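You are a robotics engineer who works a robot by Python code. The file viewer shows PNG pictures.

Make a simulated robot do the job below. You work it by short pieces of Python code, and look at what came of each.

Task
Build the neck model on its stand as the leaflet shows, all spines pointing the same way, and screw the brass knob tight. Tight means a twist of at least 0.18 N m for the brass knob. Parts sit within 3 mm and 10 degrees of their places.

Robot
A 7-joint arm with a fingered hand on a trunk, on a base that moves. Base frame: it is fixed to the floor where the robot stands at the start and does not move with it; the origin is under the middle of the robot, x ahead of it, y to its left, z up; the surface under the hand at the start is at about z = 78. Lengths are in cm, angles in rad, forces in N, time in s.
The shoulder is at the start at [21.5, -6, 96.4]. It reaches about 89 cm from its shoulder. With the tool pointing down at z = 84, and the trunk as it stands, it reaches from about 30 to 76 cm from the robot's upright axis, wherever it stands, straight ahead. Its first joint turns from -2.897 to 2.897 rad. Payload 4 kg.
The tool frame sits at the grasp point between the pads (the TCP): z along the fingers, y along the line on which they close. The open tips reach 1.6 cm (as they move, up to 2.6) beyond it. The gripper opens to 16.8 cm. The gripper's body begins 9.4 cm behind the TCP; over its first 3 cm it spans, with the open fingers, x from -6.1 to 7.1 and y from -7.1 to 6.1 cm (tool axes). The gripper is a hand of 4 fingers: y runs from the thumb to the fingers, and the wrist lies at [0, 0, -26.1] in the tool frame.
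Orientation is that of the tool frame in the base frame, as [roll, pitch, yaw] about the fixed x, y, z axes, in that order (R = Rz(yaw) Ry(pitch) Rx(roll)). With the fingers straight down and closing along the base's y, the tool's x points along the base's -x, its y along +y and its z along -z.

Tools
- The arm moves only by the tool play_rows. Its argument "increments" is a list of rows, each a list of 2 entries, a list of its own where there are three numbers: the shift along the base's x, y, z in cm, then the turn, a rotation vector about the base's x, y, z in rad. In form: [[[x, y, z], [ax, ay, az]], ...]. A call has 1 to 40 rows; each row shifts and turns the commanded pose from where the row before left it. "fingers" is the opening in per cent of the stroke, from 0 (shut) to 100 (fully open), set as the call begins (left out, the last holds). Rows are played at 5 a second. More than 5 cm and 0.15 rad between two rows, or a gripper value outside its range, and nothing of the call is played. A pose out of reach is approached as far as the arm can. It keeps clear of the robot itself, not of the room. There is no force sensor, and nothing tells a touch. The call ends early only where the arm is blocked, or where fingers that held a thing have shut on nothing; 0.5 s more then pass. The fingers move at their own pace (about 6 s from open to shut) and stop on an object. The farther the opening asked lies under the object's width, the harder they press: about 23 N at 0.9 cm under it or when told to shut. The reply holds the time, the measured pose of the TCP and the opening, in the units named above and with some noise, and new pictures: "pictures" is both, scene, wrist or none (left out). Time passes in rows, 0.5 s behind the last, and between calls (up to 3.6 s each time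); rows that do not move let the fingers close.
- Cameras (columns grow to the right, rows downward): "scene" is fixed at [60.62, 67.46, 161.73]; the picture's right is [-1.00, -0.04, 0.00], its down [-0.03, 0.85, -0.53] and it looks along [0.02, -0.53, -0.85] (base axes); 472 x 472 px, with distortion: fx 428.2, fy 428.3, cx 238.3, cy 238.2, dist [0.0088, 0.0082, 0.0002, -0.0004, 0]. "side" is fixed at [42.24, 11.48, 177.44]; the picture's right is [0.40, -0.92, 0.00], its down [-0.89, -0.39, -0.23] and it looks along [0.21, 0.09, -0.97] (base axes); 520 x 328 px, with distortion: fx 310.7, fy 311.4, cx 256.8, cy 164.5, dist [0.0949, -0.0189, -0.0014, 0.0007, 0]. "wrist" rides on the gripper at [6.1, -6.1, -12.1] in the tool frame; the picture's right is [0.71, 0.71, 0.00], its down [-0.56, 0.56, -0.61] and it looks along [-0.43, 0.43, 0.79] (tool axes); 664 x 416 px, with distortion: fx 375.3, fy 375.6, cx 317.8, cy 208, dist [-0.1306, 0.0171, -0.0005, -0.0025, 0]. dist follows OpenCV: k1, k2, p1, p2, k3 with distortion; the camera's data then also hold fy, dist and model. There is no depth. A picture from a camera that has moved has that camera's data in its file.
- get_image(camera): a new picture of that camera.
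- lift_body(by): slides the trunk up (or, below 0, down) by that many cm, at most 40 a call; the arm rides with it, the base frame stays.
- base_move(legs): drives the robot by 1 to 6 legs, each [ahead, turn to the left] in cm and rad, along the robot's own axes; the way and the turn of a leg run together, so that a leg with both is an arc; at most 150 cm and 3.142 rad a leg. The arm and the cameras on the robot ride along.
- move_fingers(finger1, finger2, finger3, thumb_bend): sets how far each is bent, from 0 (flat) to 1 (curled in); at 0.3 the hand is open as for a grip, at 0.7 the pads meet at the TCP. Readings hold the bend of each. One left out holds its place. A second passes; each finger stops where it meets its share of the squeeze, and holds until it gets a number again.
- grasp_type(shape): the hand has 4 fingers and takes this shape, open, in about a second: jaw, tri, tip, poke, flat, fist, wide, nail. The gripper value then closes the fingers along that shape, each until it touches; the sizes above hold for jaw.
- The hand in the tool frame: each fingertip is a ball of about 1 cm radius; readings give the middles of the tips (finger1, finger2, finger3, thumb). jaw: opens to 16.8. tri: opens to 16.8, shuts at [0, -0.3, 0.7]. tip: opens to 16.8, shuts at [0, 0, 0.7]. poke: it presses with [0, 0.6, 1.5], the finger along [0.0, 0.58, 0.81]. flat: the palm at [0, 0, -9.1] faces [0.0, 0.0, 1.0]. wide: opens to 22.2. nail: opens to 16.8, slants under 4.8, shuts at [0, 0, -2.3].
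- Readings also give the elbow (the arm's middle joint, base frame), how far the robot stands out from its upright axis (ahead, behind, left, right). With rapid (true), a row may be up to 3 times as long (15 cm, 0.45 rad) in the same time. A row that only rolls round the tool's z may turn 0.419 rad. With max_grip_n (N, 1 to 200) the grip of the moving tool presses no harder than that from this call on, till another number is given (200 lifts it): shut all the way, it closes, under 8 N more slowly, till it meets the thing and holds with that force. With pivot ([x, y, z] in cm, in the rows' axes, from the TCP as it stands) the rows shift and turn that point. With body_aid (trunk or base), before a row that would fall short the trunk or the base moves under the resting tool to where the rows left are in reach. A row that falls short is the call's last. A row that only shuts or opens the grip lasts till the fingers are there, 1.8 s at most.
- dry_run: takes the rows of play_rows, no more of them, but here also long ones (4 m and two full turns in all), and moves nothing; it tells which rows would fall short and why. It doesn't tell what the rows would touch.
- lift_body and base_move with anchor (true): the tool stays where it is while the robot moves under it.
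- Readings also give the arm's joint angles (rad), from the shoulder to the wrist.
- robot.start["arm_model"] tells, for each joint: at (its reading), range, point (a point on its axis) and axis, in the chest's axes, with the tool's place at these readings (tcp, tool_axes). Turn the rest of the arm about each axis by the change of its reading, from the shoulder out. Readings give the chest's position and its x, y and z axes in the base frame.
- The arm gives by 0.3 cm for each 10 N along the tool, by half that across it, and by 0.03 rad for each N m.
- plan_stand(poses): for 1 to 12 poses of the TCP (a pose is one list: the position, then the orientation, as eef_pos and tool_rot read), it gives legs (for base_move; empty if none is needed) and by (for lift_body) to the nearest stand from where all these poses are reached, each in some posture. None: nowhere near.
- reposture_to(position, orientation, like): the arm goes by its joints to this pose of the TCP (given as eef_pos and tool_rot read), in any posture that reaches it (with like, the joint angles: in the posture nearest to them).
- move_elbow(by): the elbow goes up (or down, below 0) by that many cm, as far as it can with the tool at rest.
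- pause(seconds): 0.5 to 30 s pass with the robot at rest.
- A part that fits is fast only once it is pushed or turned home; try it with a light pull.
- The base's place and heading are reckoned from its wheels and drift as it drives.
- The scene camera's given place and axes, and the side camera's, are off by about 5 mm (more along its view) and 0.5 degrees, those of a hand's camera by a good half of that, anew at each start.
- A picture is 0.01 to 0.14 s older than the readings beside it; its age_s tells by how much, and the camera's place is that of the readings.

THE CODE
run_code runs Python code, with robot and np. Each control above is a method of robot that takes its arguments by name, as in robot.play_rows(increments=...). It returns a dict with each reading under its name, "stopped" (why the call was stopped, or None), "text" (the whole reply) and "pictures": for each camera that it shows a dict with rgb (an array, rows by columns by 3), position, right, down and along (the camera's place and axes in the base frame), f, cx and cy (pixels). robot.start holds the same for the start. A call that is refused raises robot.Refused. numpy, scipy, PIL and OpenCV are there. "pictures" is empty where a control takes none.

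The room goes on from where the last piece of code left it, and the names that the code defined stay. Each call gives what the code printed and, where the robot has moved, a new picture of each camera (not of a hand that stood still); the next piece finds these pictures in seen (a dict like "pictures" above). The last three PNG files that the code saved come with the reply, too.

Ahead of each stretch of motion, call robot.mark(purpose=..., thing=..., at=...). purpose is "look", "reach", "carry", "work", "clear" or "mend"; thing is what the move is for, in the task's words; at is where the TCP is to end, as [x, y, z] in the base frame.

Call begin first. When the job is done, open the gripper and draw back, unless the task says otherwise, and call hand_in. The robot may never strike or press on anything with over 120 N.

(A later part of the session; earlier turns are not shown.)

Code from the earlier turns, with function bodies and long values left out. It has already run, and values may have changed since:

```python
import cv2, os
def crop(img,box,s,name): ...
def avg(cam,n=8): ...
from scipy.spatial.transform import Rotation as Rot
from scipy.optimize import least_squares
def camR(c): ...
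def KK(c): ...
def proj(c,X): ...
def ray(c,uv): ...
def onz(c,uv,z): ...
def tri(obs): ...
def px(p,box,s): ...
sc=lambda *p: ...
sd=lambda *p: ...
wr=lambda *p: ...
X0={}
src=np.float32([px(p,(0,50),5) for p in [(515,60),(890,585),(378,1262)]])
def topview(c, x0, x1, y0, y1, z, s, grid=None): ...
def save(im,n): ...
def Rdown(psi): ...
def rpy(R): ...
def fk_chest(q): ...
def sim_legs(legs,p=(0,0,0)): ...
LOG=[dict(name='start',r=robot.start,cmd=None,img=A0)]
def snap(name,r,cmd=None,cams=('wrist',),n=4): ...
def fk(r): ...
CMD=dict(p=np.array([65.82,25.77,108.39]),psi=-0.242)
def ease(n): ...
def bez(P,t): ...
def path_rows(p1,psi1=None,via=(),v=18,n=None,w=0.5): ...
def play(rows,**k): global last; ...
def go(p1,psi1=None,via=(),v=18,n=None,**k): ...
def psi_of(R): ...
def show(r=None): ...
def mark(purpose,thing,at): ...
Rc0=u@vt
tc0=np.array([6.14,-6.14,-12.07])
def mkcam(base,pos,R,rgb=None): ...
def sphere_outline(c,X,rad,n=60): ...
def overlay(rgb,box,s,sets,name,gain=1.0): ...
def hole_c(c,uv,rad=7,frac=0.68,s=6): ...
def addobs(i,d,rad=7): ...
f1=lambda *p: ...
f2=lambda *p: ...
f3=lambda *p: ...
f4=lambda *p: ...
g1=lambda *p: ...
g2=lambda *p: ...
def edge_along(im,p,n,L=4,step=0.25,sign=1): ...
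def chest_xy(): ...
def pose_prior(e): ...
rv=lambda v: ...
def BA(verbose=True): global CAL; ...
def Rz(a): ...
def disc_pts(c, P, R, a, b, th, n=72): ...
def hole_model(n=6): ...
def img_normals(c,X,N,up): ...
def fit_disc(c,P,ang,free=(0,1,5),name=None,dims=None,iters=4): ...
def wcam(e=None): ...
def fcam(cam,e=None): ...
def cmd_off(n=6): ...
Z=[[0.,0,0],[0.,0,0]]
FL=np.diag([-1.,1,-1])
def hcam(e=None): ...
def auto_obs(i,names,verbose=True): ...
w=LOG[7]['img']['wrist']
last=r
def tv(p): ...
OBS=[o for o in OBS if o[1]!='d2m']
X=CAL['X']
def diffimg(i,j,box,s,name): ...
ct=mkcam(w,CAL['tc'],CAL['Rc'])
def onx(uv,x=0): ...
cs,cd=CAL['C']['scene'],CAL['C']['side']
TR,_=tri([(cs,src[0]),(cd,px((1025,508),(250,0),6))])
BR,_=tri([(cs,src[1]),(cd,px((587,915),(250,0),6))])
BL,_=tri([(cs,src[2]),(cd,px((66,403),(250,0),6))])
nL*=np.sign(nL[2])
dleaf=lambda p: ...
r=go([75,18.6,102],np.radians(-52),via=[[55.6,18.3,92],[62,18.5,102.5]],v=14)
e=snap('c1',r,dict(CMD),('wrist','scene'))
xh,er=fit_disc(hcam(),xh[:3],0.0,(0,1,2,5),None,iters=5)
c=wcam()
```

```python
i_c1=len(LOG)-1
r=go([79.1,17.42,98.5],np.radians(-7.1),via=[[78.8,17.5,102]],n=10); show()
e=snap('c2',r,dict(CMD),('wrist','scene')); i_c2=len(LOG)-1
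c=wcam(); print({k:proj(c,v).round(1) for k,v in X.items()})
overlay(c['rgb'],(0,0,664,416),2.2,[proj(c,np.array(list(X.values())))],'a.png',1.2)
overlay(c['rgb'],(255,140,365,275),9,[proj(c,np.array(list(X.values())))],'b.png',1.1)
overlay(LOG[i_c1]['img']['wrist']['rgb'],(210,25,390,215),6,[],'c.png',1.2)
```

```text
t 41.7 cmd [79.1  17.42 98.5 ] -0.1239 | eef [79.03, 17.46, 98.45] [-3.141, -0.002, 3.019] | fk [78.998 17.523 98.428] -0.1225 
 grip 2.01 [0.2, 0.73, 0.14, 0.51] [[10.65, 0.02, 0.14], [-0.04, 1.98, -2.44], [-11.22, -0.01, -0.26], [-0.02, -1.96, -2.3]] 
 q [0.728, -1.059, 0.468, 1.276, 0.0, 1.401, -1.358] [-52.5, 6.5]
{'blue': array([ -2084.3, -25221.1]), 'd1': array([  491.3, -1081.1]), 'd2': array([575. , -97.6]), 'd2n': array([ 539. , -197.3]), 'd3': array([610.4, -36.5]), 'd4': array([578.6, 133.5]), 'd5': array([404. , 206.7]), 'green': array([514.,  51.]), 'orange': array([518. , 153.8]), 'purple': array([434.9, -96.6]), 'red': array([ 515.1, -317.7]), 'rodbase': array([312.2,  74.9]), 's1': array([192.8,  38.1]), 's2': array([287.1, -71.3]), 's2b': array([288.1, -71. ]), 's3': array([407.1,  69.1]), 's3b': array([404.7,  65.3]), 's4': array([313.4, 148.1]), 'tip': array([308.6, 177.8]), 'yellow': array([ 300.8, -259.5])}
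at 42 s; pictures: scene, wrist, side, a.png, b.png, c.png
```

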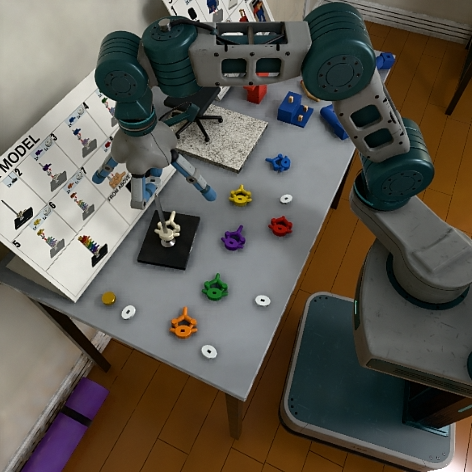

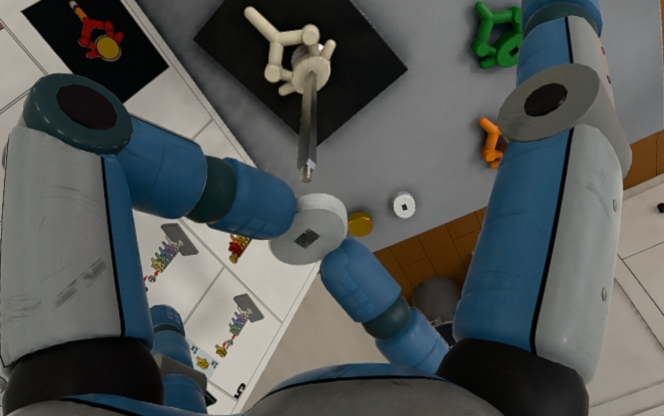

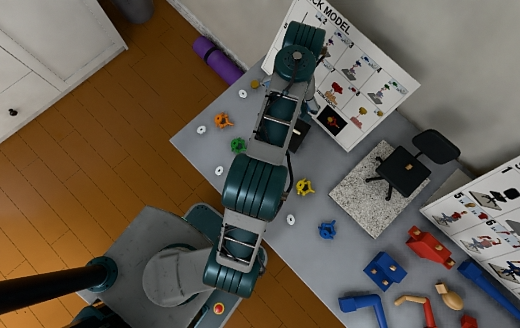

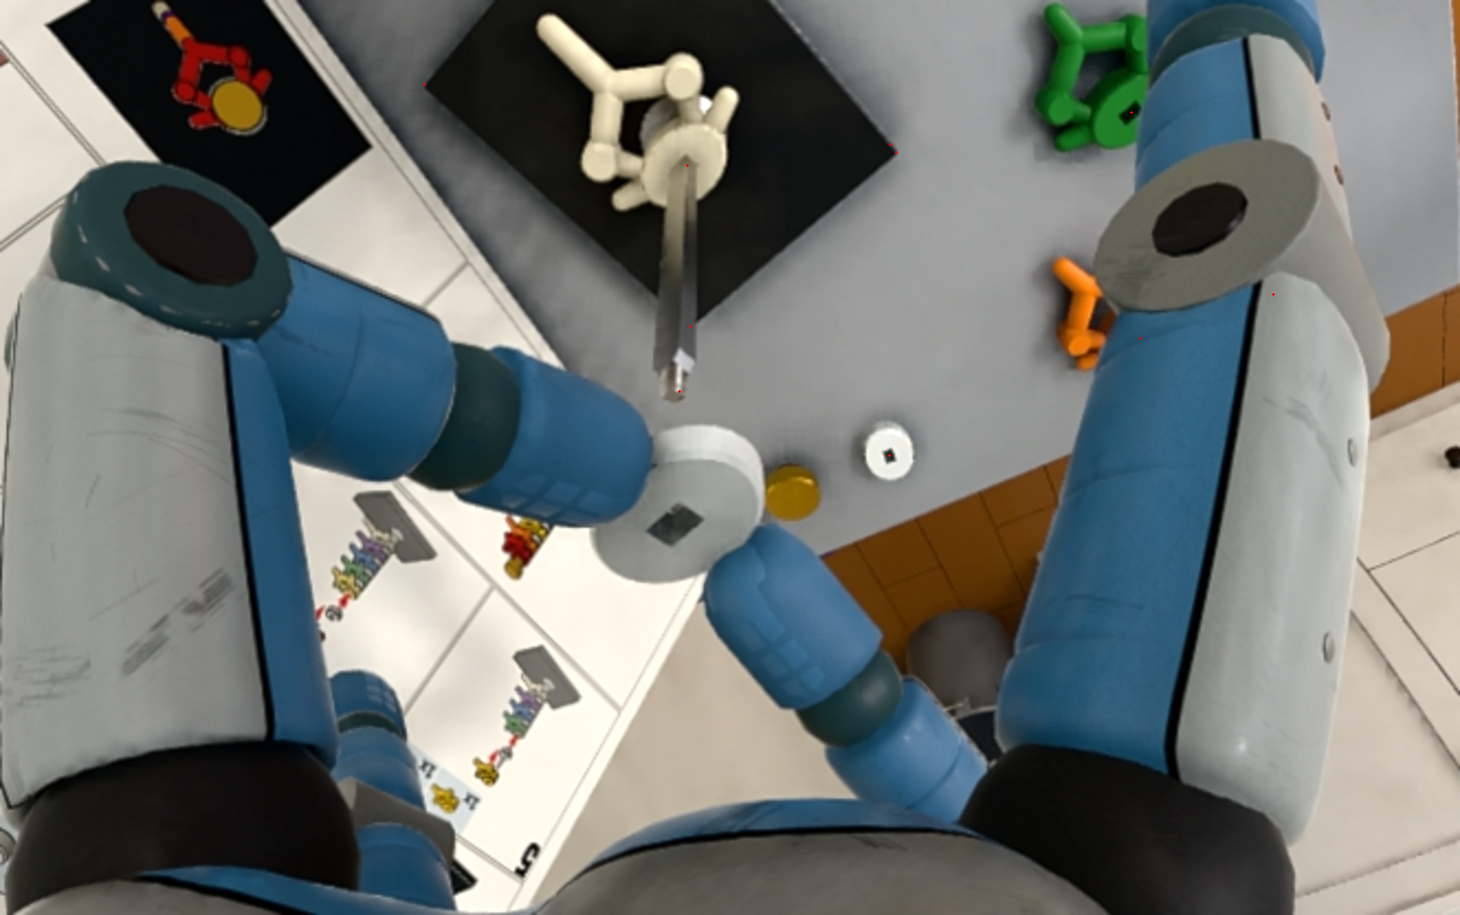

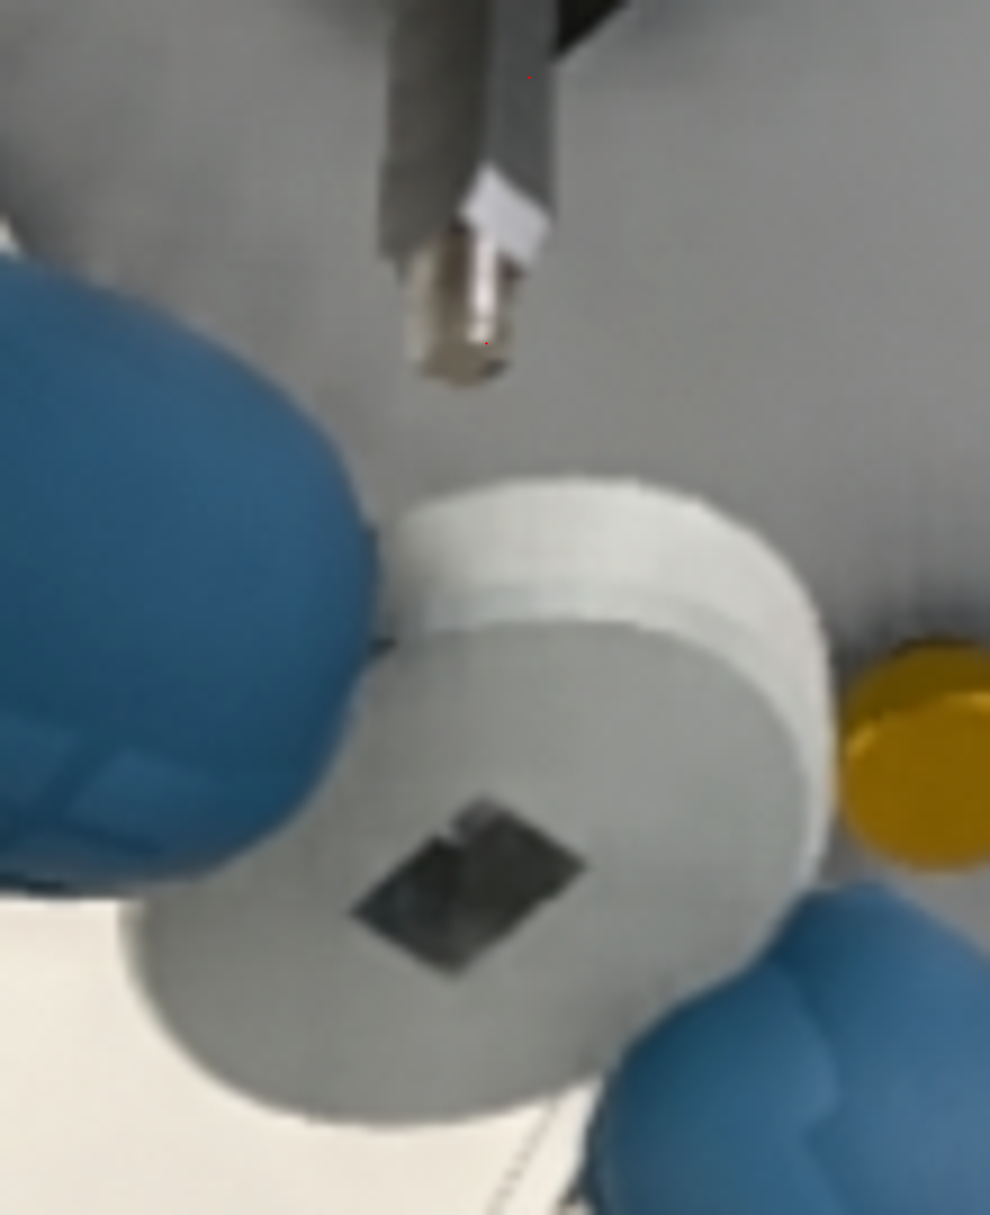

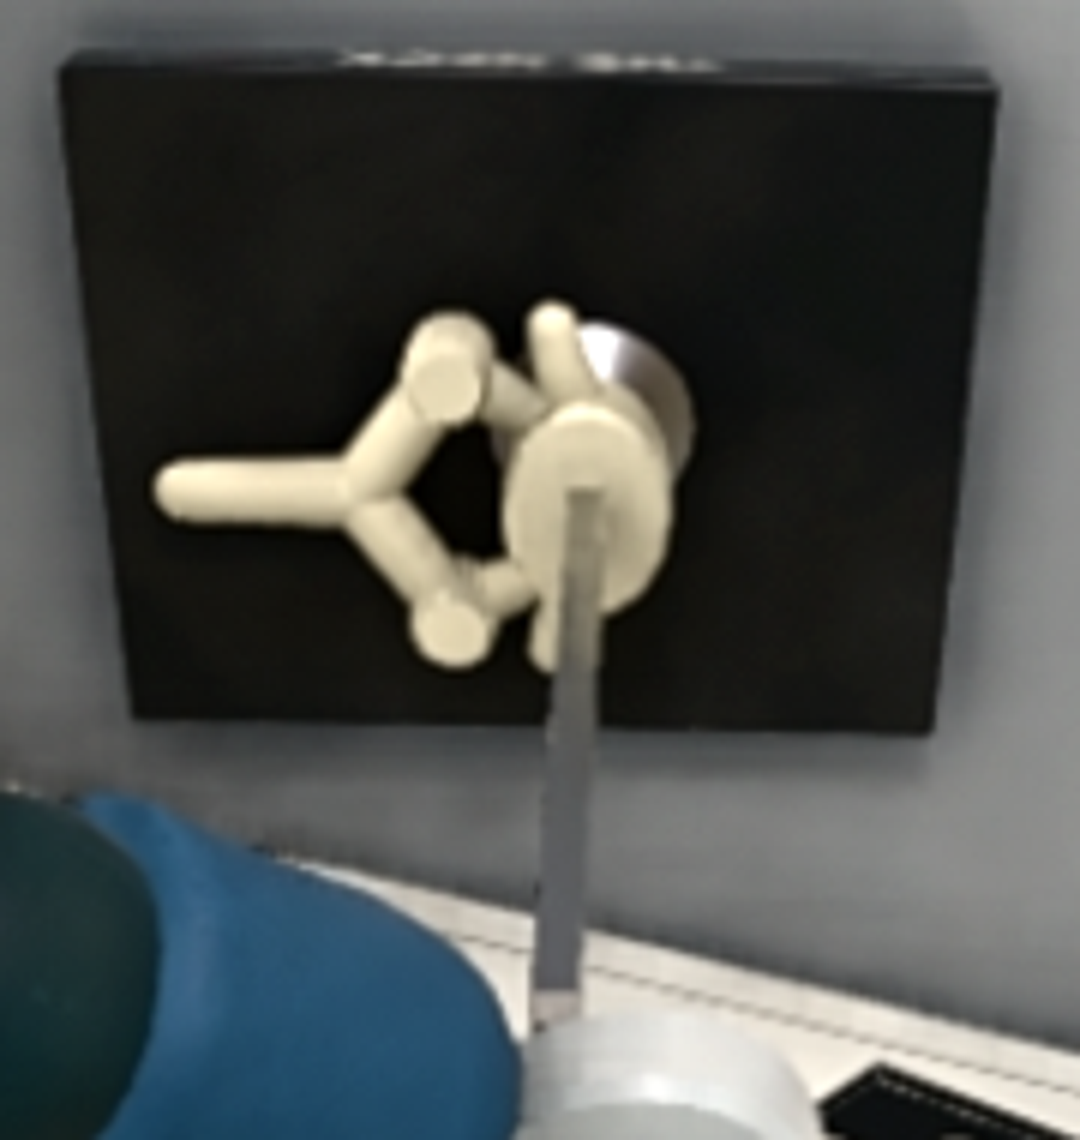

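```python
h2=lambda *p:px(p,(255,140),9); h1=lambda *p:px(p,(210,25),6)
OBS=[(o[0],o[1],o[2],1.5) if (o[1]=='tip' and isinstance(o[0],str)) or (o[0]==0 and o[1]=='s2') else o for o in OBS]
def addp(i,d,sg):
    for k,u in d.items(): OBS.append((i,k,np.array(u,float),sg))
addp(i_c2,{'tip':h2(461,362),'shA':h2(489,163),'shB':h2(553,222),'shC':h2(379,252)},0.3)
addp(i_c2,{'s1':f3(424,88),'s3':f3(898,153)},0.6)
addp(i_c1,{'shA':h1(531,991),'shB':h1(582,993)},0.3)
addp(i_c1,{'s2':h1(58,73),'s2b':h1(74,50),'s3':h1(1000,93),'s3b':h1(990,71),'s4':h1(933,737),'s1':h1(131,719),'rodbase':h1(584,510)},0.5)
addp(1,{'shA':f2(208,979),'shB':f2(250,1006)},0.35)
auto_obs(i_c1,['d5']); auto_obs(i_c2,['d5'])
OBS.append((i_c2,'green',hole_c(LOG[i_c2]['img']['wrist'],f3(1129,112),5.5),0.4)) if hole_c(LOG[i_c2]['img']['wrist'],f3(1129,112),5.5) is not None else addp(i_c2,{'green':f3(1130,112)},0.6)
X0['shC']=np.array([79.3,17.1,96]);X0['shA']=np.array([78.7,17.2,96]);X0['shB']=np.array([78.8,17.7,96])
BA(); X=CAL['X']
c=CAL['C'][i_c2]; zs=(X['shA'][2]+X['shB'][2])/2
A,B,Cc=onz(c,[h2(489,163),h2(553,222),h2(379,252)],zs); print(A,B,Cc,(B+Cc)/2,np.linalg.norm(B-A),np.linalg.norm(Cc-A),np.degrees(np.arctan2(*(Cc-A)[1::-1])))
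```

```text
15 d5 [477.603 132.747] [0.099 0.638]
16 d5 [404.055 206.87 ] [0.079 0.124]
cost 54.19625309912888 501 handeye [0.257 0.232 0.288] [ 2.818  0.954 -1.929] sd [0.036 0.03  0.108] [0.886 1.176 1.58 ] ball [ 0.093 -0.043  0.096]
fixed [ 0.064  0.499 -0.2   -0.002 -0.001  0.01   0.296 -0.037  0.089 -0.008 -0.004  0.003]
0 [ 0.165  0.18  -0.03 ] [-0.394  0.348  2.655]
1 [-0.003  0.004  0.077] [ 0.219  0.132 -0.048]
2 [-0.012  0.012  0.092] [ 0.128 -0.322  0.465]
3 [ 0.02  -0.005  0.128] [-0.139 -0.24   0.169]
4 [ 0.033 -0.01   0.056] [ 0.338 -0.062 -1.025]
5 [0.015 0.066 0.042] [-0.309 -0.178  1.986]
6 [0.001 0.021 0.021] [-0.04   0.259 -0.256]
7 [-0.036 -0.038 -0.132] [-0.337  0.271  0.592]
8 [-0.008 -0.003 -0.141] [ 0.301 -0.375 -0.48 ]
9 [ 0.014 -0.04  -0.085] [-0.224  0.499 -0.466]
15 [-0.037  0.019 -0.077] [ 0.101 -0.073  0.065]
16 [ 0.009 -0.022 -0.016] [-0.008 -0.012 -0.454]
blue [52.472 -7.838 79.331] [0.101 0.128 0.154]
d1 [52.379  3.379 78.624] [0.052 0.058 0.115]
d2 [57.312 24.839 78.624] [0.044 0.031 0.116]
d2n [55.407 18.159 78.51 ] [0.143 0.07  0.265]
d3 [57.593 30.582 78.626] [0.041 0.028 0.116]
d4 [67.897 41.912 78.624] [0.061 0.049 0.116]
d5 [85.303 34.462 78.626] [0.068 0.05  0.116]
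green [67.804 29.683 79.33 ] [0.054 0.029 0.116]
orange [73.421 38.237 79.331] [0.066 0.049 0.123]
purple [64.986 17.116 79.311] [0.059 0.028 0.118]
red [54.015 12.754 79.32 ] [0.047 0.043 0.121]
rodbase [79.268 17.352 82.621] [0.073 0.043 0.186]
s1 [83.566  8.661 79.076] [0.077 0.055 0.121]
s2 [72.77  10.224 79.076] [0.064 0.046 0.121]
s2b [72.763 10.222 77.971] [0.064 0.047 0.125]
s3 [74.762 24.001 79.077] [0.059 0.035 0.121]
s3b [74.76  24.005 77.972] [0.06  0.036 0.125]
s4 [85.539 22.444 79.076] [0.08  0.055 0.121]
shA [78.852 17.186 95.54 ] [0.062 0.033 0.127]
shB [78.95  17.665 95.507] [0.062 0.033 0.127]
shC [79.379 16.918 95.982] [ 8.894  5.55  17.032]
tip [79.271 17.365 96.663] [0.071 0.042 0.141]
yellow [63.549  4.596 79.393] [0.067 0.052 0.123]
[78.861 17.193 95.524] [78.934 17.655 95.524] [79.619 17.067 95.524] [79.276 17.361 95.524] 0.46723245368392874 0.7679969784672103 -9.455667411790504
at 42 s; pictures: none, as the robot has not moved
```

```python
def pose_prior(e):
    r=e['r']; p,R=fk(r); c=e['img']['wrist']; Re=Rot.from_euler('xyz',r['tool_rot']).as_matrix()
    pc=c['position']-R@tc0
    if e['name']!='start':
        ch=chest_xy(); p=p.copy(); p[:2]+=0.5*(ch[:2]-np.array(r['chest position'][:2]))
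    pm=(p+np.array(r['eef_pos'])+pc)/3
    Rm=Rot.from_matrix([R,Re,camR(c)@Rc0.T]).mean().as_matrix()
    return pm,Rm
D=[]
for e in LOG[1:]:
    p,R=fk(e['r']); D.append(np.r_[p-e['r']['eef_pos'],e['img']['wrist']['position']-R@tc0-e['r']['eef_pos'],(e['img']['wrist']['position']-e['r']['eef_pos'])@R])
print(np.mean(D,0),np.std(D,0))
for i in (10,11,12): auto_obs(i,['red','d5'])
auto_obs(14,['red','purple','d5'])
for i,u in [(9,(312,163)),(10,(310,221)),(11,(307,229)),(12,(308,233))]: OBS.append((i,'d2m',hole_c(LOG[i]['img']['wrist'],u,20),0.3))
BA(); X=CAL['X']
for i in (9,10,11,12):
    p,R=CAL['T'][i]; print(i,p,FL@R.T@(X['d2m']-p))
for i in (12,13,14,15,16):
    u=hole_c(LOG[i]['img']['wrist'],(307,237),20); print(i,u,[onz(hcam(),u,z) for z in (1.95,2.1)])
ct=mkcam(w,CAL['tc'],CAL['Rc'])
overlay(LOG[-1]['img']['wrist']['rgb'],(225,150,405,310),6,[np.vstack([sphere_outline(ct,t,0.95) for t in last['fingertips']])],'a.png',1.3)
overlay(LOG[10]['img']['wrist']['rgb'],(205,140,415,330),5,[np.vstack([sphere_outline(ct,t,0.95) for t in LOG[10]['r']['fingertips']])],'b.png',1.3)
```

```text
[ -0.032  -0.045   0.033   0.042  -0.002  -0.027   6.13   -6.102 -12.043] [0.085 0.072 0.081 0.085 0.074 0.082 0.08  0.082 0.082]
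10 red [155.8   253.954] [-2.272  1.065]
10 d5 [649.793 405.683] [0.915 0.8  ]
11 red [151.215 261.318] [-1.451  1.56 ]
12 red [150.724 264.576] [-2.405  2.435]
14 red [164.456 237.459] [0.387 1.549]
14 purple [369.739 349.751] [0.619 0.941]
14 d5 [644.034 393.166] [ 0.717 -0.114]
cost 40.73472506185484 550 handeye [0.261 0.221 0.266] [ 2.56   1.844 -1.682] sd [0.035 0.029 0.107] [0.841 1.136 1.55 ] ball [ 0.1   -0.04   0.098]
fixed [ 0.092  0.423 -0.086 -0.002 -0.001  0.009  0.281 -0.063  0.122 -0.007 -0.004  0.003]
0 [0.168 0.223 0.022] [ 0.072 -0.158  2.599]
1 [-0.013 -0.005  0.003] [ 0.117  0.201 -0.11 ]
2 [-0.038  0.001  0.029] [ 0.088 -0.045  0.338]
3 [-0.001  0.01   0.048] [-0.039 -0.179  0.127]
4 [ 0.019 -0.011 -0.002] [ 0.326 -0.011 -0.905]
5 [ 0.02   0.072 -0.031] [-0.392  0.061  2.185]
6 [ 0.005  0.037 -0.045] [-0.103  0.492 -0.102]
7 [-0.041 -0.048 -0.003] [-0.462  0.289  0.607]
8 [-0.008 -0.016 -0.029] [ 0.179 -0.248 -0.336]
9 [ 0.006 -0.043 -0.015] [-0.101  0.106 -0.256]
10 [ 0.06   0.001 -0.001] [-0.041  0.088 -0.09 ]
11 [0.021 0.007 0.021] [ 0.013  0.    -0.04 ]
12 [ 0.02   0.034 -0.014] [-0.047  0.03   0.07 ]
14 [-0.027 -0.022  0.05 ] [ 0.279 -0.564 -0.558]
15 [-0.025  0.007 -0.025] [0.145 0.069 0.185]
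16 [ 0.004 -0.017  0.004] [ 0.01  -0.004 -0.413]
blue [52.448 -7.786 79.461] [0.099 0.126 0.15 ]
d1 [52.351  3.42  78.761] [0.05  0.054 0.111]
d2 [57.293 24.856 78.761] [0.042 0.03  0.112]
d2m [55.592 18.298 78.665] [0.102 0.056 0.17 ]
d2n [55.377 18.172 78.658] [0.141 0.069 0.26 ]
d3 [57.576 30.59  78.762] [0.039 0.026 0.111]
d4 [67.873 41.921 78.761] [0.059 0.046 0.112]
d5 [85.263 34.461 78.761] [0.064 0.047 0.111]
green [67.782 29.689 79.465] [0.052 0.028 0.112]
orange [73.394 38.24  79.471] [0.063 0.047 0.119]
purple [64.958 17.125 79.442] [0.056 0.027 0.113]
red [53.987 12.774 79.463] [0.044 0.04  0.114]
rodbase [79.214 17.36  82.8  ] [0.071 0.041 0.182]
s1 [83.514  8.709 79.209] [0.074 0.054 0.118]
s2 [72.743 10.245 79.209] [0.062 0.044 0.118]
s2b [72.735 10.244 78.103] [0.062 0.044 0.121]
s3 [74.74  24.01  79.209] [0.056 0.035 0.117]
s3b [74.737 24.014 78.103] [0.058 0.035 0.121]
s4 [85.498 22.451 79.209] [0.077 0.054 0.118]
shA [78.797 17.194 95.7  ] [0.06  0.032 0.124]
shB [78.896 17.67  95.665] [0.06  0.032 0.124]
shC [79.39  16.97  96.005] [ 8.881  5.555 17.038]
tip [79.216 17.371 96.813] [0.068 0.04  0.136]
yellow [63.524  4.636 79.49 ] [0.063 0.049 0.117]
9 [55.422 18.305 81.692] [ 0.067  0.166 -3.026]
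10 [55.627 18.214 77.288] [-0.087 -0.005  1.378]
11 [55.586 18.338 76.964] [ 0.06  -0.006  1.701]
12 [55.552 18.306 76.786] [0.061 0.042 1.878]
12 [307.491 232.936] [array([0.016, 0.001, 1.95 ]), array([-0.082, -0.089,  2.1  ])]
13 [306.517 238.247] [array([0.22 , 0.151, 1.95 ]), array([0.119, 0.059, 2.1  ])]
14 [306.441 238.042] [array([0.215, 0.142, 1.95 ]), array([0.114, 0.05 , 2.1  ])]
15 [306.519 238.625] [array([0.233, 0.164, 1.95 ]), array([0.132, 0.071, 2.1  ])]
16 [306.355 238.193] [array([0.222, 0.145, 1.95 ]), array([0.122, 0.053, 2.1  ])]
at 42 s; pictures: a.png, b.png
```

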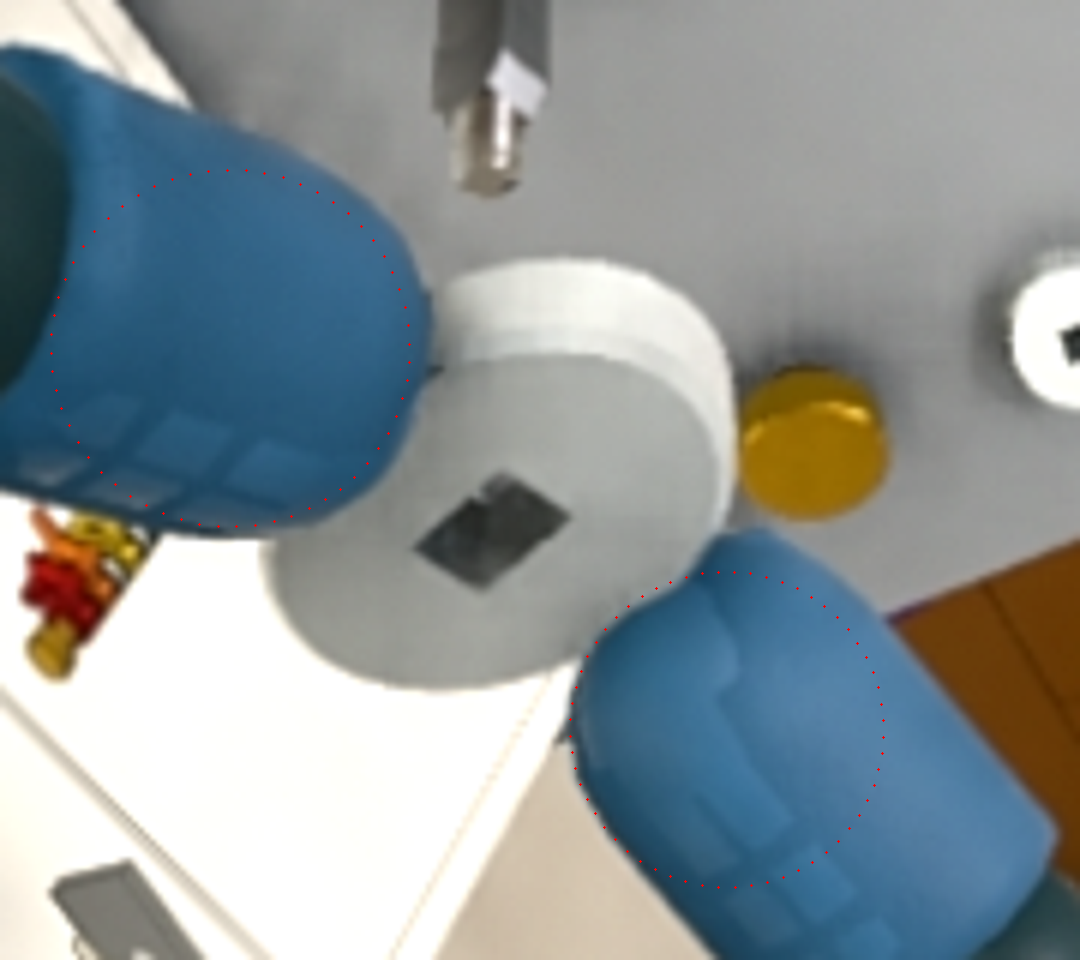

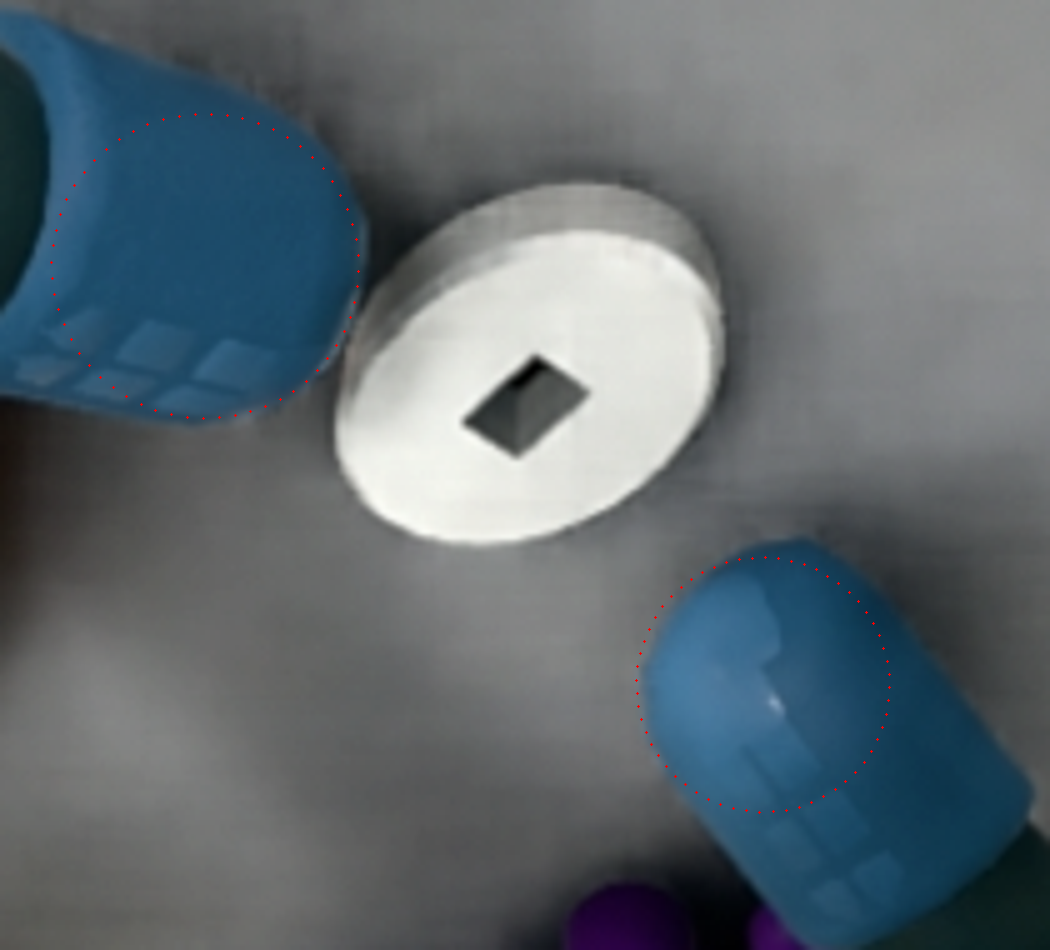

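```python
OBS=[o for o in OBS if o[1]!='shC']
ROD=X['tip'].copy(); SA=np.radians(-8.3)
PC=np.mean([X[k] for k in('s1','s2','s3','s4')],0)
PL=np.r_[PC,SA,np.linalg.norm(X['s1']-X['s2'])/2,np.linalg.norm(X['s3']-X['s2'])/2]
def plate_model(PL,campos,n=30):
    s=np.linspace(-.93,.93,n); o=np.ones(n); U=np.vstack([np.c_[s,o],np.c_[s,-o],np.c_[o,s],np.c_[-o,s]]); N=np.repeat([[0,1,0],[0,-1,0],[1,0,0],[-1,0,0.]],n,0)@Rz(PL[3]).T
    P=PL[:3]+np.c_[U*PL[4:6],0*U[:,0]]@Rz(PL[3]).T
    face=((campos-P)*N).sum(1)>0.3
    return P,N,~face
def samp(im,p): return cv2.remap(im.astype(np.float32),p[None,:,0].astype(np.float32),p[None,:,1].astype(np.float32),cv2.INTER_LINEAR)[0]
def plate_edges(c,PL,L=4):
    P,N,vis=plate_model(PL,c['position']); p,n=img_normals(c,P,N,np.array([0,0,1.])); p=np.clip(p,-50,800)
    im=c['rgb'].astype(np.float32); q,g=edge_along(im.mean(2),p,n,L,sign=-1)
    ci,co=samp(im,q-3*n),samp(im,q+3*n)
    ok=vis&(g>5)&(ci.max(1)<42)&(np.ptp(ci,axis=1)<14)&(np.ptp(co,axis=1)<16)&(co.mean(1)>45)&(p[:,0]>5)&(p[:,0]<658)&(p[:,1]>5)&(p[:,1]<410)
    return q,n,ok
V=[1,i_c1,i_c2]; ED={i:plate_edges(CAL['C'][i],PL) for i in V}
def res(y):
    o=[]
    for i in V:
        q,n,ok=ED[i]; P,_,_=plate_model(y,CAL['C'][i]['position']); o.append(((proj(CAL['C'][i],P)-q)*n).sum(1)[ok]*(3 if i==i_c2 else 1))
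    return np.concatenate(o)
s=least_squares(res,PL,loss='soft_l1',f_scale=0.3); print(PL,s.x,np.degrees(s.x[3]),np.std(s.fun),[ED[i][2].sum() for i in V]); PL=s.x; SA=PL[3]
print('rod in plate',Rz(SA).T@(ROD-PL[:3]))
def localize(e=None,extra=(),verbose=True):
    e=e or LOG[-1]; p0,R0=pose_prior(e); y=np.zeros(6)
    def cam(y):
        p=p0+y[:3]; R=rv(y[3:])@R0; c=mkcam(e['img']['wrist'],p+R@CAL['tc'],R@CAL['Rc']); c['f32']=e['img']['wrist']['f32']; return c,p,R
    for L in (5,2):
        c,_,_=cam(y); q,n,ok=plate_edges(c,PL,L); P,_,_=plate_model(PL,c['position'])
        def res(y):
            c,_,_=cam(y)
            return np.concatenate([y/[.06,.06,.05,.0007,.0007,.0009],((proj(c,P)-q)*n).sum(1)[ok]/0.5]+[(proj(c,Xw)-u)/sg for Xw,u,sg in extra])
        s=least_squares(res,y,loss='soft_l1',f_scale=1.5,x_scale='jac'); y=s.x
    if verbose: print('loc n',ok.sum(),'d',y[:3],y[3:]*1000,'rms',np.std(s.fun[6:]).round(2),'sd',np.sqrt(np.diag(np.linalg.inv(s.jac.T@s.jac)))[:3])
    return cam(y)
def rod_pts(z0=None):
    t=np.linspace(0,2*np.pi,16,endpoint=False); R=Rz(SA); P=[ROD+np.c_[0.17*np.cos(t),0.17*np.sin(t),0*t]]
    for a,b in[(1,-1),(-1,-1),(-1,1)]: P.append(np.array([ROD+R@[a*.385,b*.235,-z] for z in np.arange(1.13,13,0.5)]))
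    return np.vstack(P)
c,p,R=localize(); print(p,CAL['T'][i_c2][0])
K=onz(hcam(),[h2(349,913),h2(486,793),h2(586,863),h2(453,976)],2.09); print(K,K.mean(0))
angs=[np.degrees(np.arctan2(*(K[(j+1)%4]-K[j])[1::-1])) for j in range(4)]; print(angs)
```

```text
[79.124 16.354 79.209 -0.145  5.44   6.955] [78.212 16.48  79.282 -0.142  6.346  6.958] -8.139035604870747 0.21772082218547636 [np.int64(78), np.int64(88), np.int64(59)]
rod in plate [ 0.868  1.024 17.531]
loc n 54 d [-0.006 -0.017  0.016] [-0.025  0.025 -0.127] rms 0.18 sd [0.021 0.017 0.029]
[78.991 17.408 98.464] [79.    17.408 98.452]
[[ 0.549 -0.171  2.09 ]
 [-0.273 -0.225  2.09 ]
 [-0.292  0.296  2.09 ]
 [ 0.506  0.351  2.09 ]] [0.122 0.063 2.09 ]
[np.float64(-176.27407233769082), np.float64(92.01145394041055), np.float64(3.9539536880475965), np.float64(-85.26063901756767)]
at 42 s; pictures: none, as the robot has not moved
```

```python
d=PL[4]-5.44; PL[:3]+=Rz(SA)@[d,0,0]; PL[4]=5.44; print('rod in plate',Rz(SA).T@(ROD-PL[:3]))
DISC=np.array([1.58,1.18,0.8,0.415,0.27,0.08,0.15])
def fit_disc(c,P,ang,free=(0,1,5),name=None,dims=None,iters=5,tilt=(0,0),wo=1.0):
    x=np.r_[P,tilt,ang,DISC if dims is None else dims].astype(float); free=list(free)
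    im=c['rgb'].astype(np.float32).min(2); U,NH=hole_model(8)
    t=np.linspace(0,2*np.pi,72,endpoint=False)
    def model(x,sel):
        R=rv([x[3],x[4],0])@Rz(x[5]); ins=np.array([x[11],0,0,x[11]])[sel]; zz=np.array([0,x[12],x[8]-x[12],x[8]])[sel]
        E=np.c_[(x[6]-ins)*np.cos(t),(x[7]-ins)*np.sin(t),-zz]
        return x[:3]+E@R.T, x[:3]+(U*[x[9],x[10],0])@R.T,R
    for it in range(iters):
        N=np.c_[np.cos(t)/x[6],np.sin(t)/x[7],0*t]; N/=np.linalg.norm(N,axis=1)[:,None]
        E,Hh,R=model(x,np.ones(72,int)); p,n=img_normals(c,E,N@R.T,R[:,2])
        sel=np.argmax([((proj(c,model(x,np.full(72,k))[0])-p)*n).sum(1) for k in range(4)],0)
        E,Hh,R=model(x,sel); L=[4,2.5,2,1.5,1.5,1.5][it]
        p,n=img_normals(c,E,N@R.T,R[:,2]); q,g=edge_along(im,p,n,L,sign=1)
        col=samp(c['rgb'],q+2.0*n); ok=(g>6)&((col[:,2]-col[:,0])/(col.sum(1)+20)<0.08)&(np.linalg.norm(q-p,axis=1)<L-0.3)
        p2,n2=img_normals(c,Hh,NH@R.T,R[:,2]); q2,g2=edge_along(np.maximum(im,0.4*np.median(samp(im,p2+3*n2))),p2,n2,min(L,3),sign=-1); ok2=g2>6
        def res(y):
            z=x.copy(); z[free]=y; E,Hh,_=model(z,sel)
            return np.r_[wo*((proj(c,E)-q)*n).sum(1)[ok],((proj(c,Hh)-q2)*n2).sum(1)[ok2],(z[11:]-DISC[5:])*5]
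        s=least_squares(res,x[free],loss='soft_l1',f_scale=0.3); x[free]=s.x
    if name:
        E,Hh,_=model(x,sel); m=proj(c,x[:3]); h=int(np.abs(proj(c,E)-m).max()*1.5)
        overlay(c['rgb'],(int(m[0]-h),int(m[1]-h),int(m[0]+h),int(m[1]+h)),400/h,[np.vstack([proj(c,E),proj(c,Hh)]),np.vstack([q[ok],q2[ok2]])],name)
    return x,np.sqrt(np.mean(s.fun**2))
DD=[]
for i in (4,5,9,10,11,12):
    c=CAL['C'][i]; P0=onz(c,proj(c,X['d2n' if i<6 else 'd2m']),78.76)
    x,er=fit_disc(c,P0,np.radians(-69),(0,1,5,6,7,8,9,10,11,12),'a.png' if i==10 else None); x2,_=fit_disc(c,x[:3],x[5],(0,1,5,9,10),wo=0); print(i,x,np.degrees([x[5],x2[5]]),er); DD.append(x[6:])
DISC=np.mean(DD,0); print(DISC)
for i in (12,13,14,16):
    x,er=fit_disc(hcam(LOG[i]),[0.12,0.06,2.09] if i>12 else [0,0,1.95],0.04,(0,1,2,5)); x2,_=fit_disc(hcam(LOG[i]),x[:3],x[5],(0,1,5,9,10),wo=0); print(i,x[:6],np.degrees([x[5],x2[5]]),er)
```

```text
rod in plate [-0.038  1.024 17.531]
4 [55.324 18.184 78.76   0.     0.    -1.151  1.629  1.204  0.813  0.424  0.275  0.08   0.135] [-65.92  -66.518] 0.13526066561010291
5 [55.323 18.192 78.76   0.     0.    -1.151  1.62   1.194  0.802  0.422  0.273  0.08   0.104] [-65.958 -66.876] 0.1886663319976813
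9 [55.547 18.316 78.76   0.     0.    -1.154  1.624  1.199  0.831  0.425  0.277  0.08   0.14 ] [-66.108 -66.404] 0.1766421139517921
10 [55.529 18.33  78.76   0.     0.    -1.181  1.618  1.206  0.842  0.424  0.275  0.089  0.145] [-67.692 -66.79 ] 0.166011863994572
11 [55.521 18.329 78.76   0.     0.    -1.187  1.611  1.197  0.834  0.423  0.273  0.075  0.131] [-68.013 -67.061] 0.17756310744390424
12 [55.525 18.331 78.76   0.     0.    -1.182  1.619  1.21   0.828  0.42   0.272  0.086  0.149] [-67.725 -66.93 ] 0.16418711515715442
[1.62  1.202 0.825 0.423 0.274 0.082 0.134]
12 [0.033 0.018 1.927 0.    0.    0.033] [1.886 3.091] 0.2417809046046484
13 [0.145 0.082 2.072 0.    0.    0.042] [2.422 3.597] 0.18691630778880758
14 [0.136 0.075 2.069 0.    0.    0.034] [1.972 3.07 ] 0.2292108640738033
16 [0.111 0.049 2.117 0.    0.    0.028] [1.582 2.497] 0.18765163345252403
at 42 s; pictures: a.png
```

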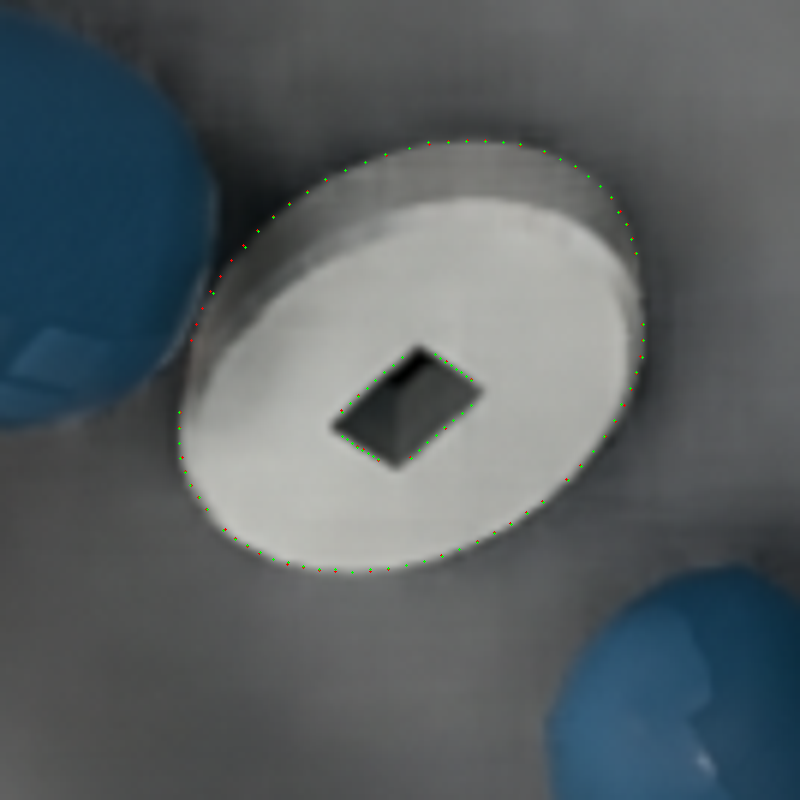

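```python
HELD=dict(h=np.array([0.13,0.065,2.09]),a=np.radians(2.8),th=0.8)
def hole_err(p,R):
    top=p+R@FL@HELD['h']; bot=p+R@FL@(HELD['h']-[0,0,HELD['th']])
    return bot-ROD, psi_of(R)+HELD['a']-SA
c,p,R=localize(); d,da=hole_err(p,R); print(d,np.degrees(da))
r=go(CMD['p']-d+[0,0,0.35],CMD['psi']-da,n=5); show()
e=snap('c3',r,dict(CMD)); c,p,R=localize(); d,da=hole_err(p,R); print(p,d,np.degrees(da))
overlay(c['rgb'],(245,120,375,285),7,[proj(c,rod_pts())],'a.png',1.1)
```

```text
loc n 60 d [-0.009 -0.02   0.02 ] [-0.029  0.025 -0.093] rms 0.18 sd [0.02  0.016 0.028]
[-0.088  0.083  2.945] 3.917271998740542
t 42.9 cmd [79.188 17.337 95.905] -0.1923 | eef [79.06, 17.32, 95.88] [-3.139, -0.004, 2.953] | fk [79.147 17.587 95.957] -0.1885 
 grip 2.04 [0.2, 0.73, 0.14, 0.51] [[10.65, 0.02, 0.14], [0.03, 1.91, -2.3], [-11.22, -0.01, -0.26], [0.07, -1.78, -2.51]] 
 q [0.74, -1.075, 0.49, 1.328, 0.002, 1.326, -1.29] [-52.5, 6.5]
loc n 64 d [-0.064 -0.004 -0.026] [ 0.013  0.112 -0.006] rms 0.37 sd [0.019 0.014 0.023]
[79.065 17.422 95.886] [-0.008  0.091  0.363] 0.1183785237797839
at 43 s; pictures: scene, wrist, side, a.png
```

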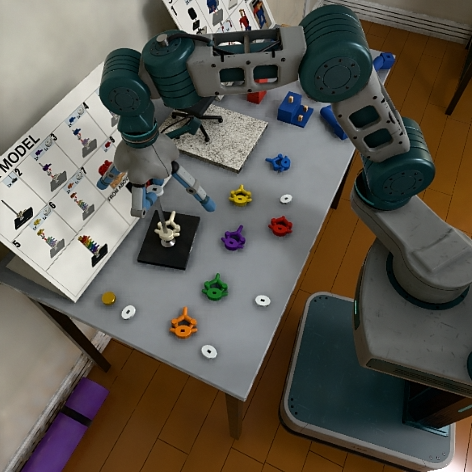

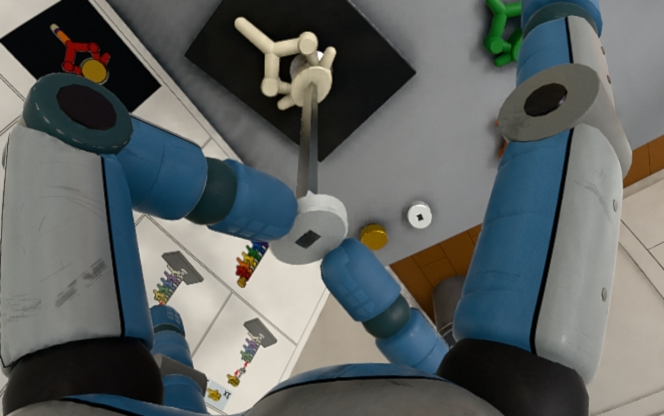

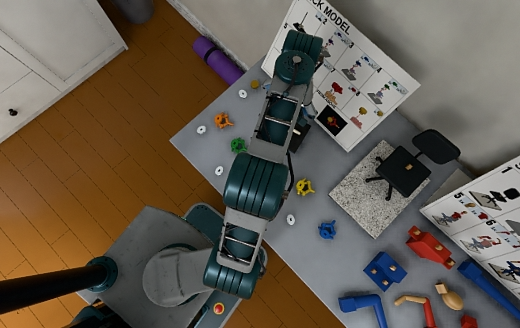

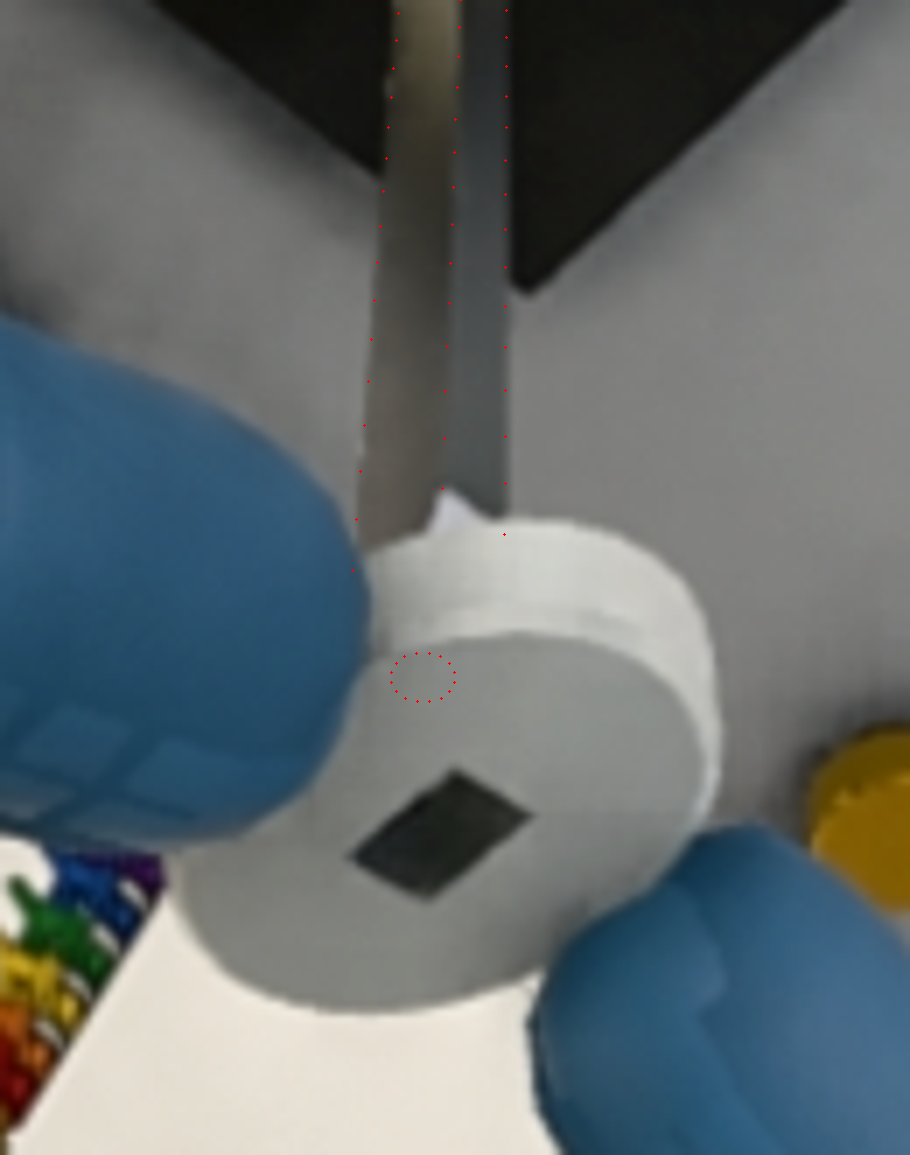

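```python
for i in (13,14,15,16,17):
    x,er=fit_disc(hcam(LOG[i]),[0.12,0.06,2.09],0.04,(0,1,2,3,4,5),'b.png' if i==17 else None); x2,_=fit_disc(hcam(LOG[i]),x[:3],x[5],(0,1,3,4,5),wo=0); print(i,x[:3],np.degrees(x[3:6]),np.degrees(x2[3:6]),er)
diffimg(-2,-1,(130,110,460,380),4,'a.png')
```

```text
13 [0.121 0.054 2.117] [0.139 1.114 3.078] [-0.281  1.347  4.194] 0.14373621947076543
14 [0.105 0.036 2.132] [0.336 1.567 2.997] [-0.369  2.016  3.94 ] 0.1497402874043535
15 [-0.105 -0.161  2.453] [1.052 2.509 9.009] [-5.151  4.342  2.786] 0.4942238312343841
16 [0.094 0.03  2.147] [-1.103  2.214  2.791] [-1.134  2.308  3.567] 0.13575830468381028
17 [0.116 0.087 2.126] [-4.578  0.79   1.663] [-4.313  1.348  3.665] 0.2641598747478749
at 43 s; pictures: b.png, a.png
```

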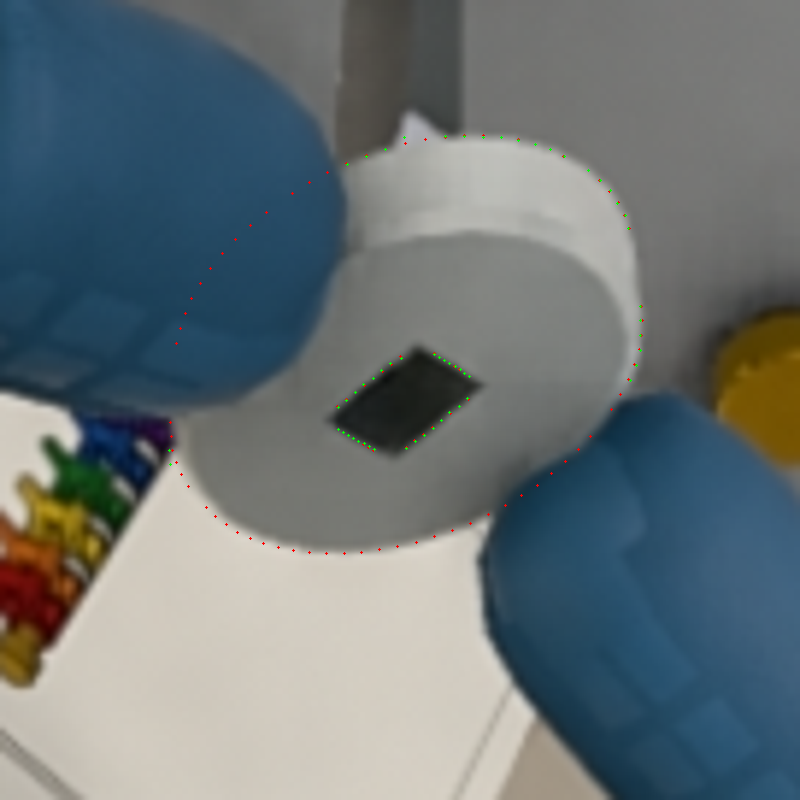

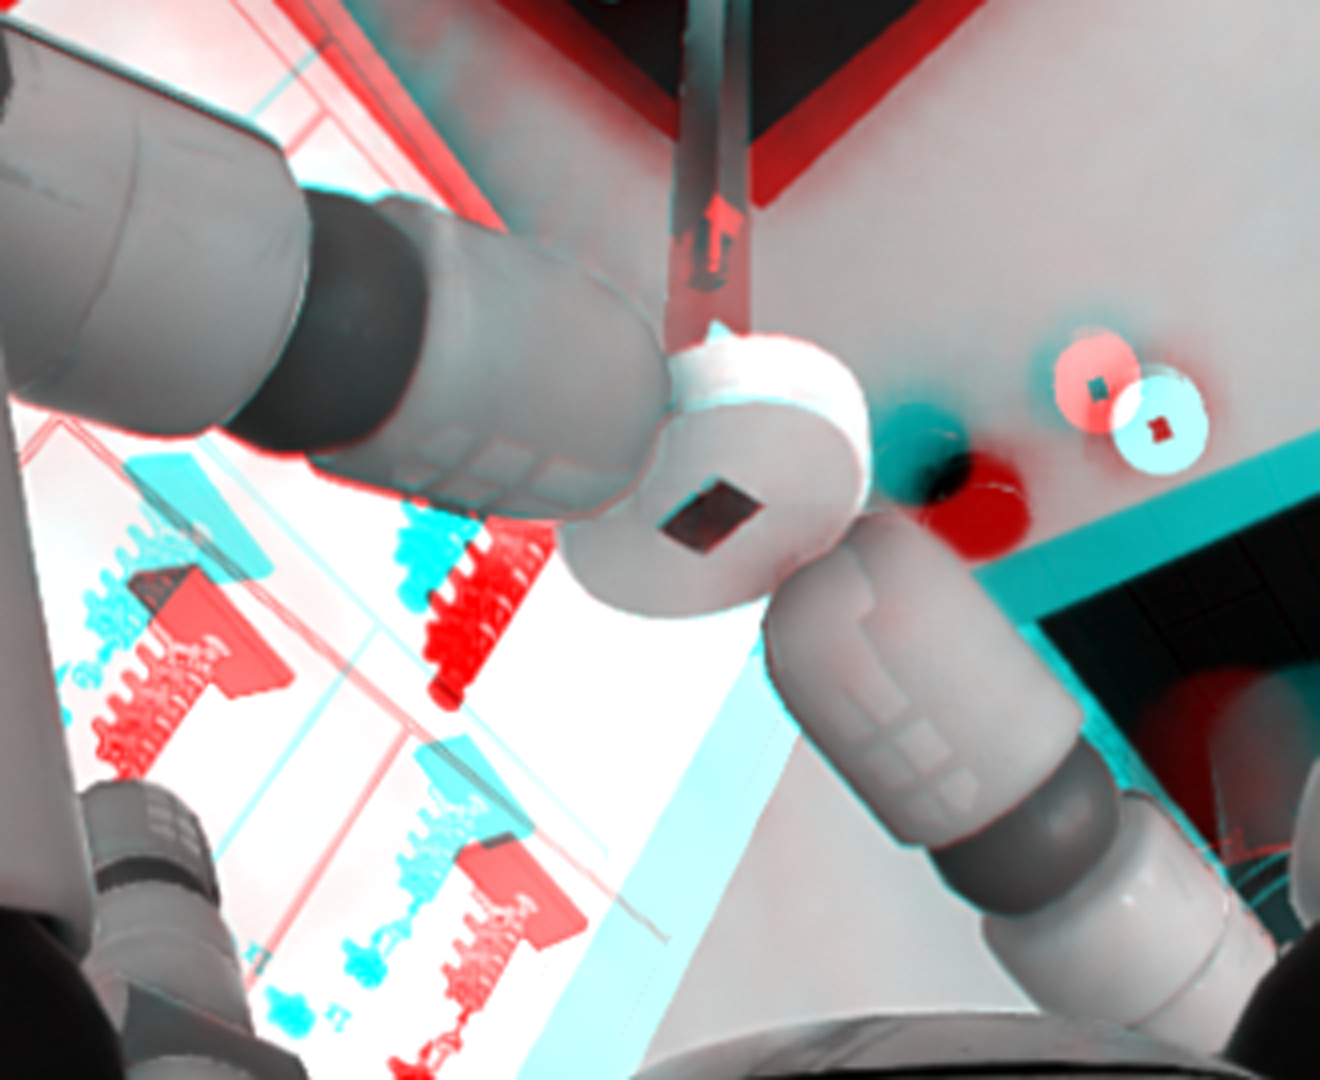

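```python
def dz_rows(L,first=(0,0)): return [[[first[0] if i==0 else 0.,first[1] if i==0 else 0.,-float(a)],[0.,0,0]] for i,a in enumerate(L)]
r=play(dz_rows([0.2,0.3,0.4,0.4],(0.02,-0.08))); show()
e=snap('c4',r,dict(CMD)); c,p,R=localize(); d,da=hole_err(p,R); print(p,d,np.degrees(da))
overlay(c['rgb'],(245,120,375,285),7,[proj(c,rod_pts())],'a.png',1.1)
```

```text
t 44.0 cmd [79.208 17.257 94.605] -0.1923 | eef [79.03, 17.39, 94.67] [-3.139, -0.002, 2.953] | fk [79.124 17.477 94.623] -0.1893 
 grip 1.9 [0.2, 0.73, 0.14, 0.51] [[10.65, 0.02, 0.14], [0.03, 1.91, -2.3], [-11.22, -0.01, -0.26], [-0.04, -1.81, -2.31]] 
 q [0.75, -1.084, 0.504, 1.353, 0.002, 1.288, -1.29] [-52.5, 6.5]
loc n 64 d [ 0.02  -0.087 -0.021] [-0.174 -0.078  0.244] rms 0.17 sd [0.018 0.014 0.021]
[79.089 17.333 94.64 ] [ 0.015  0.003 -0.883] 0.11700804753141636
at 44 s; pictures: scene, wrist, side, a.png
```

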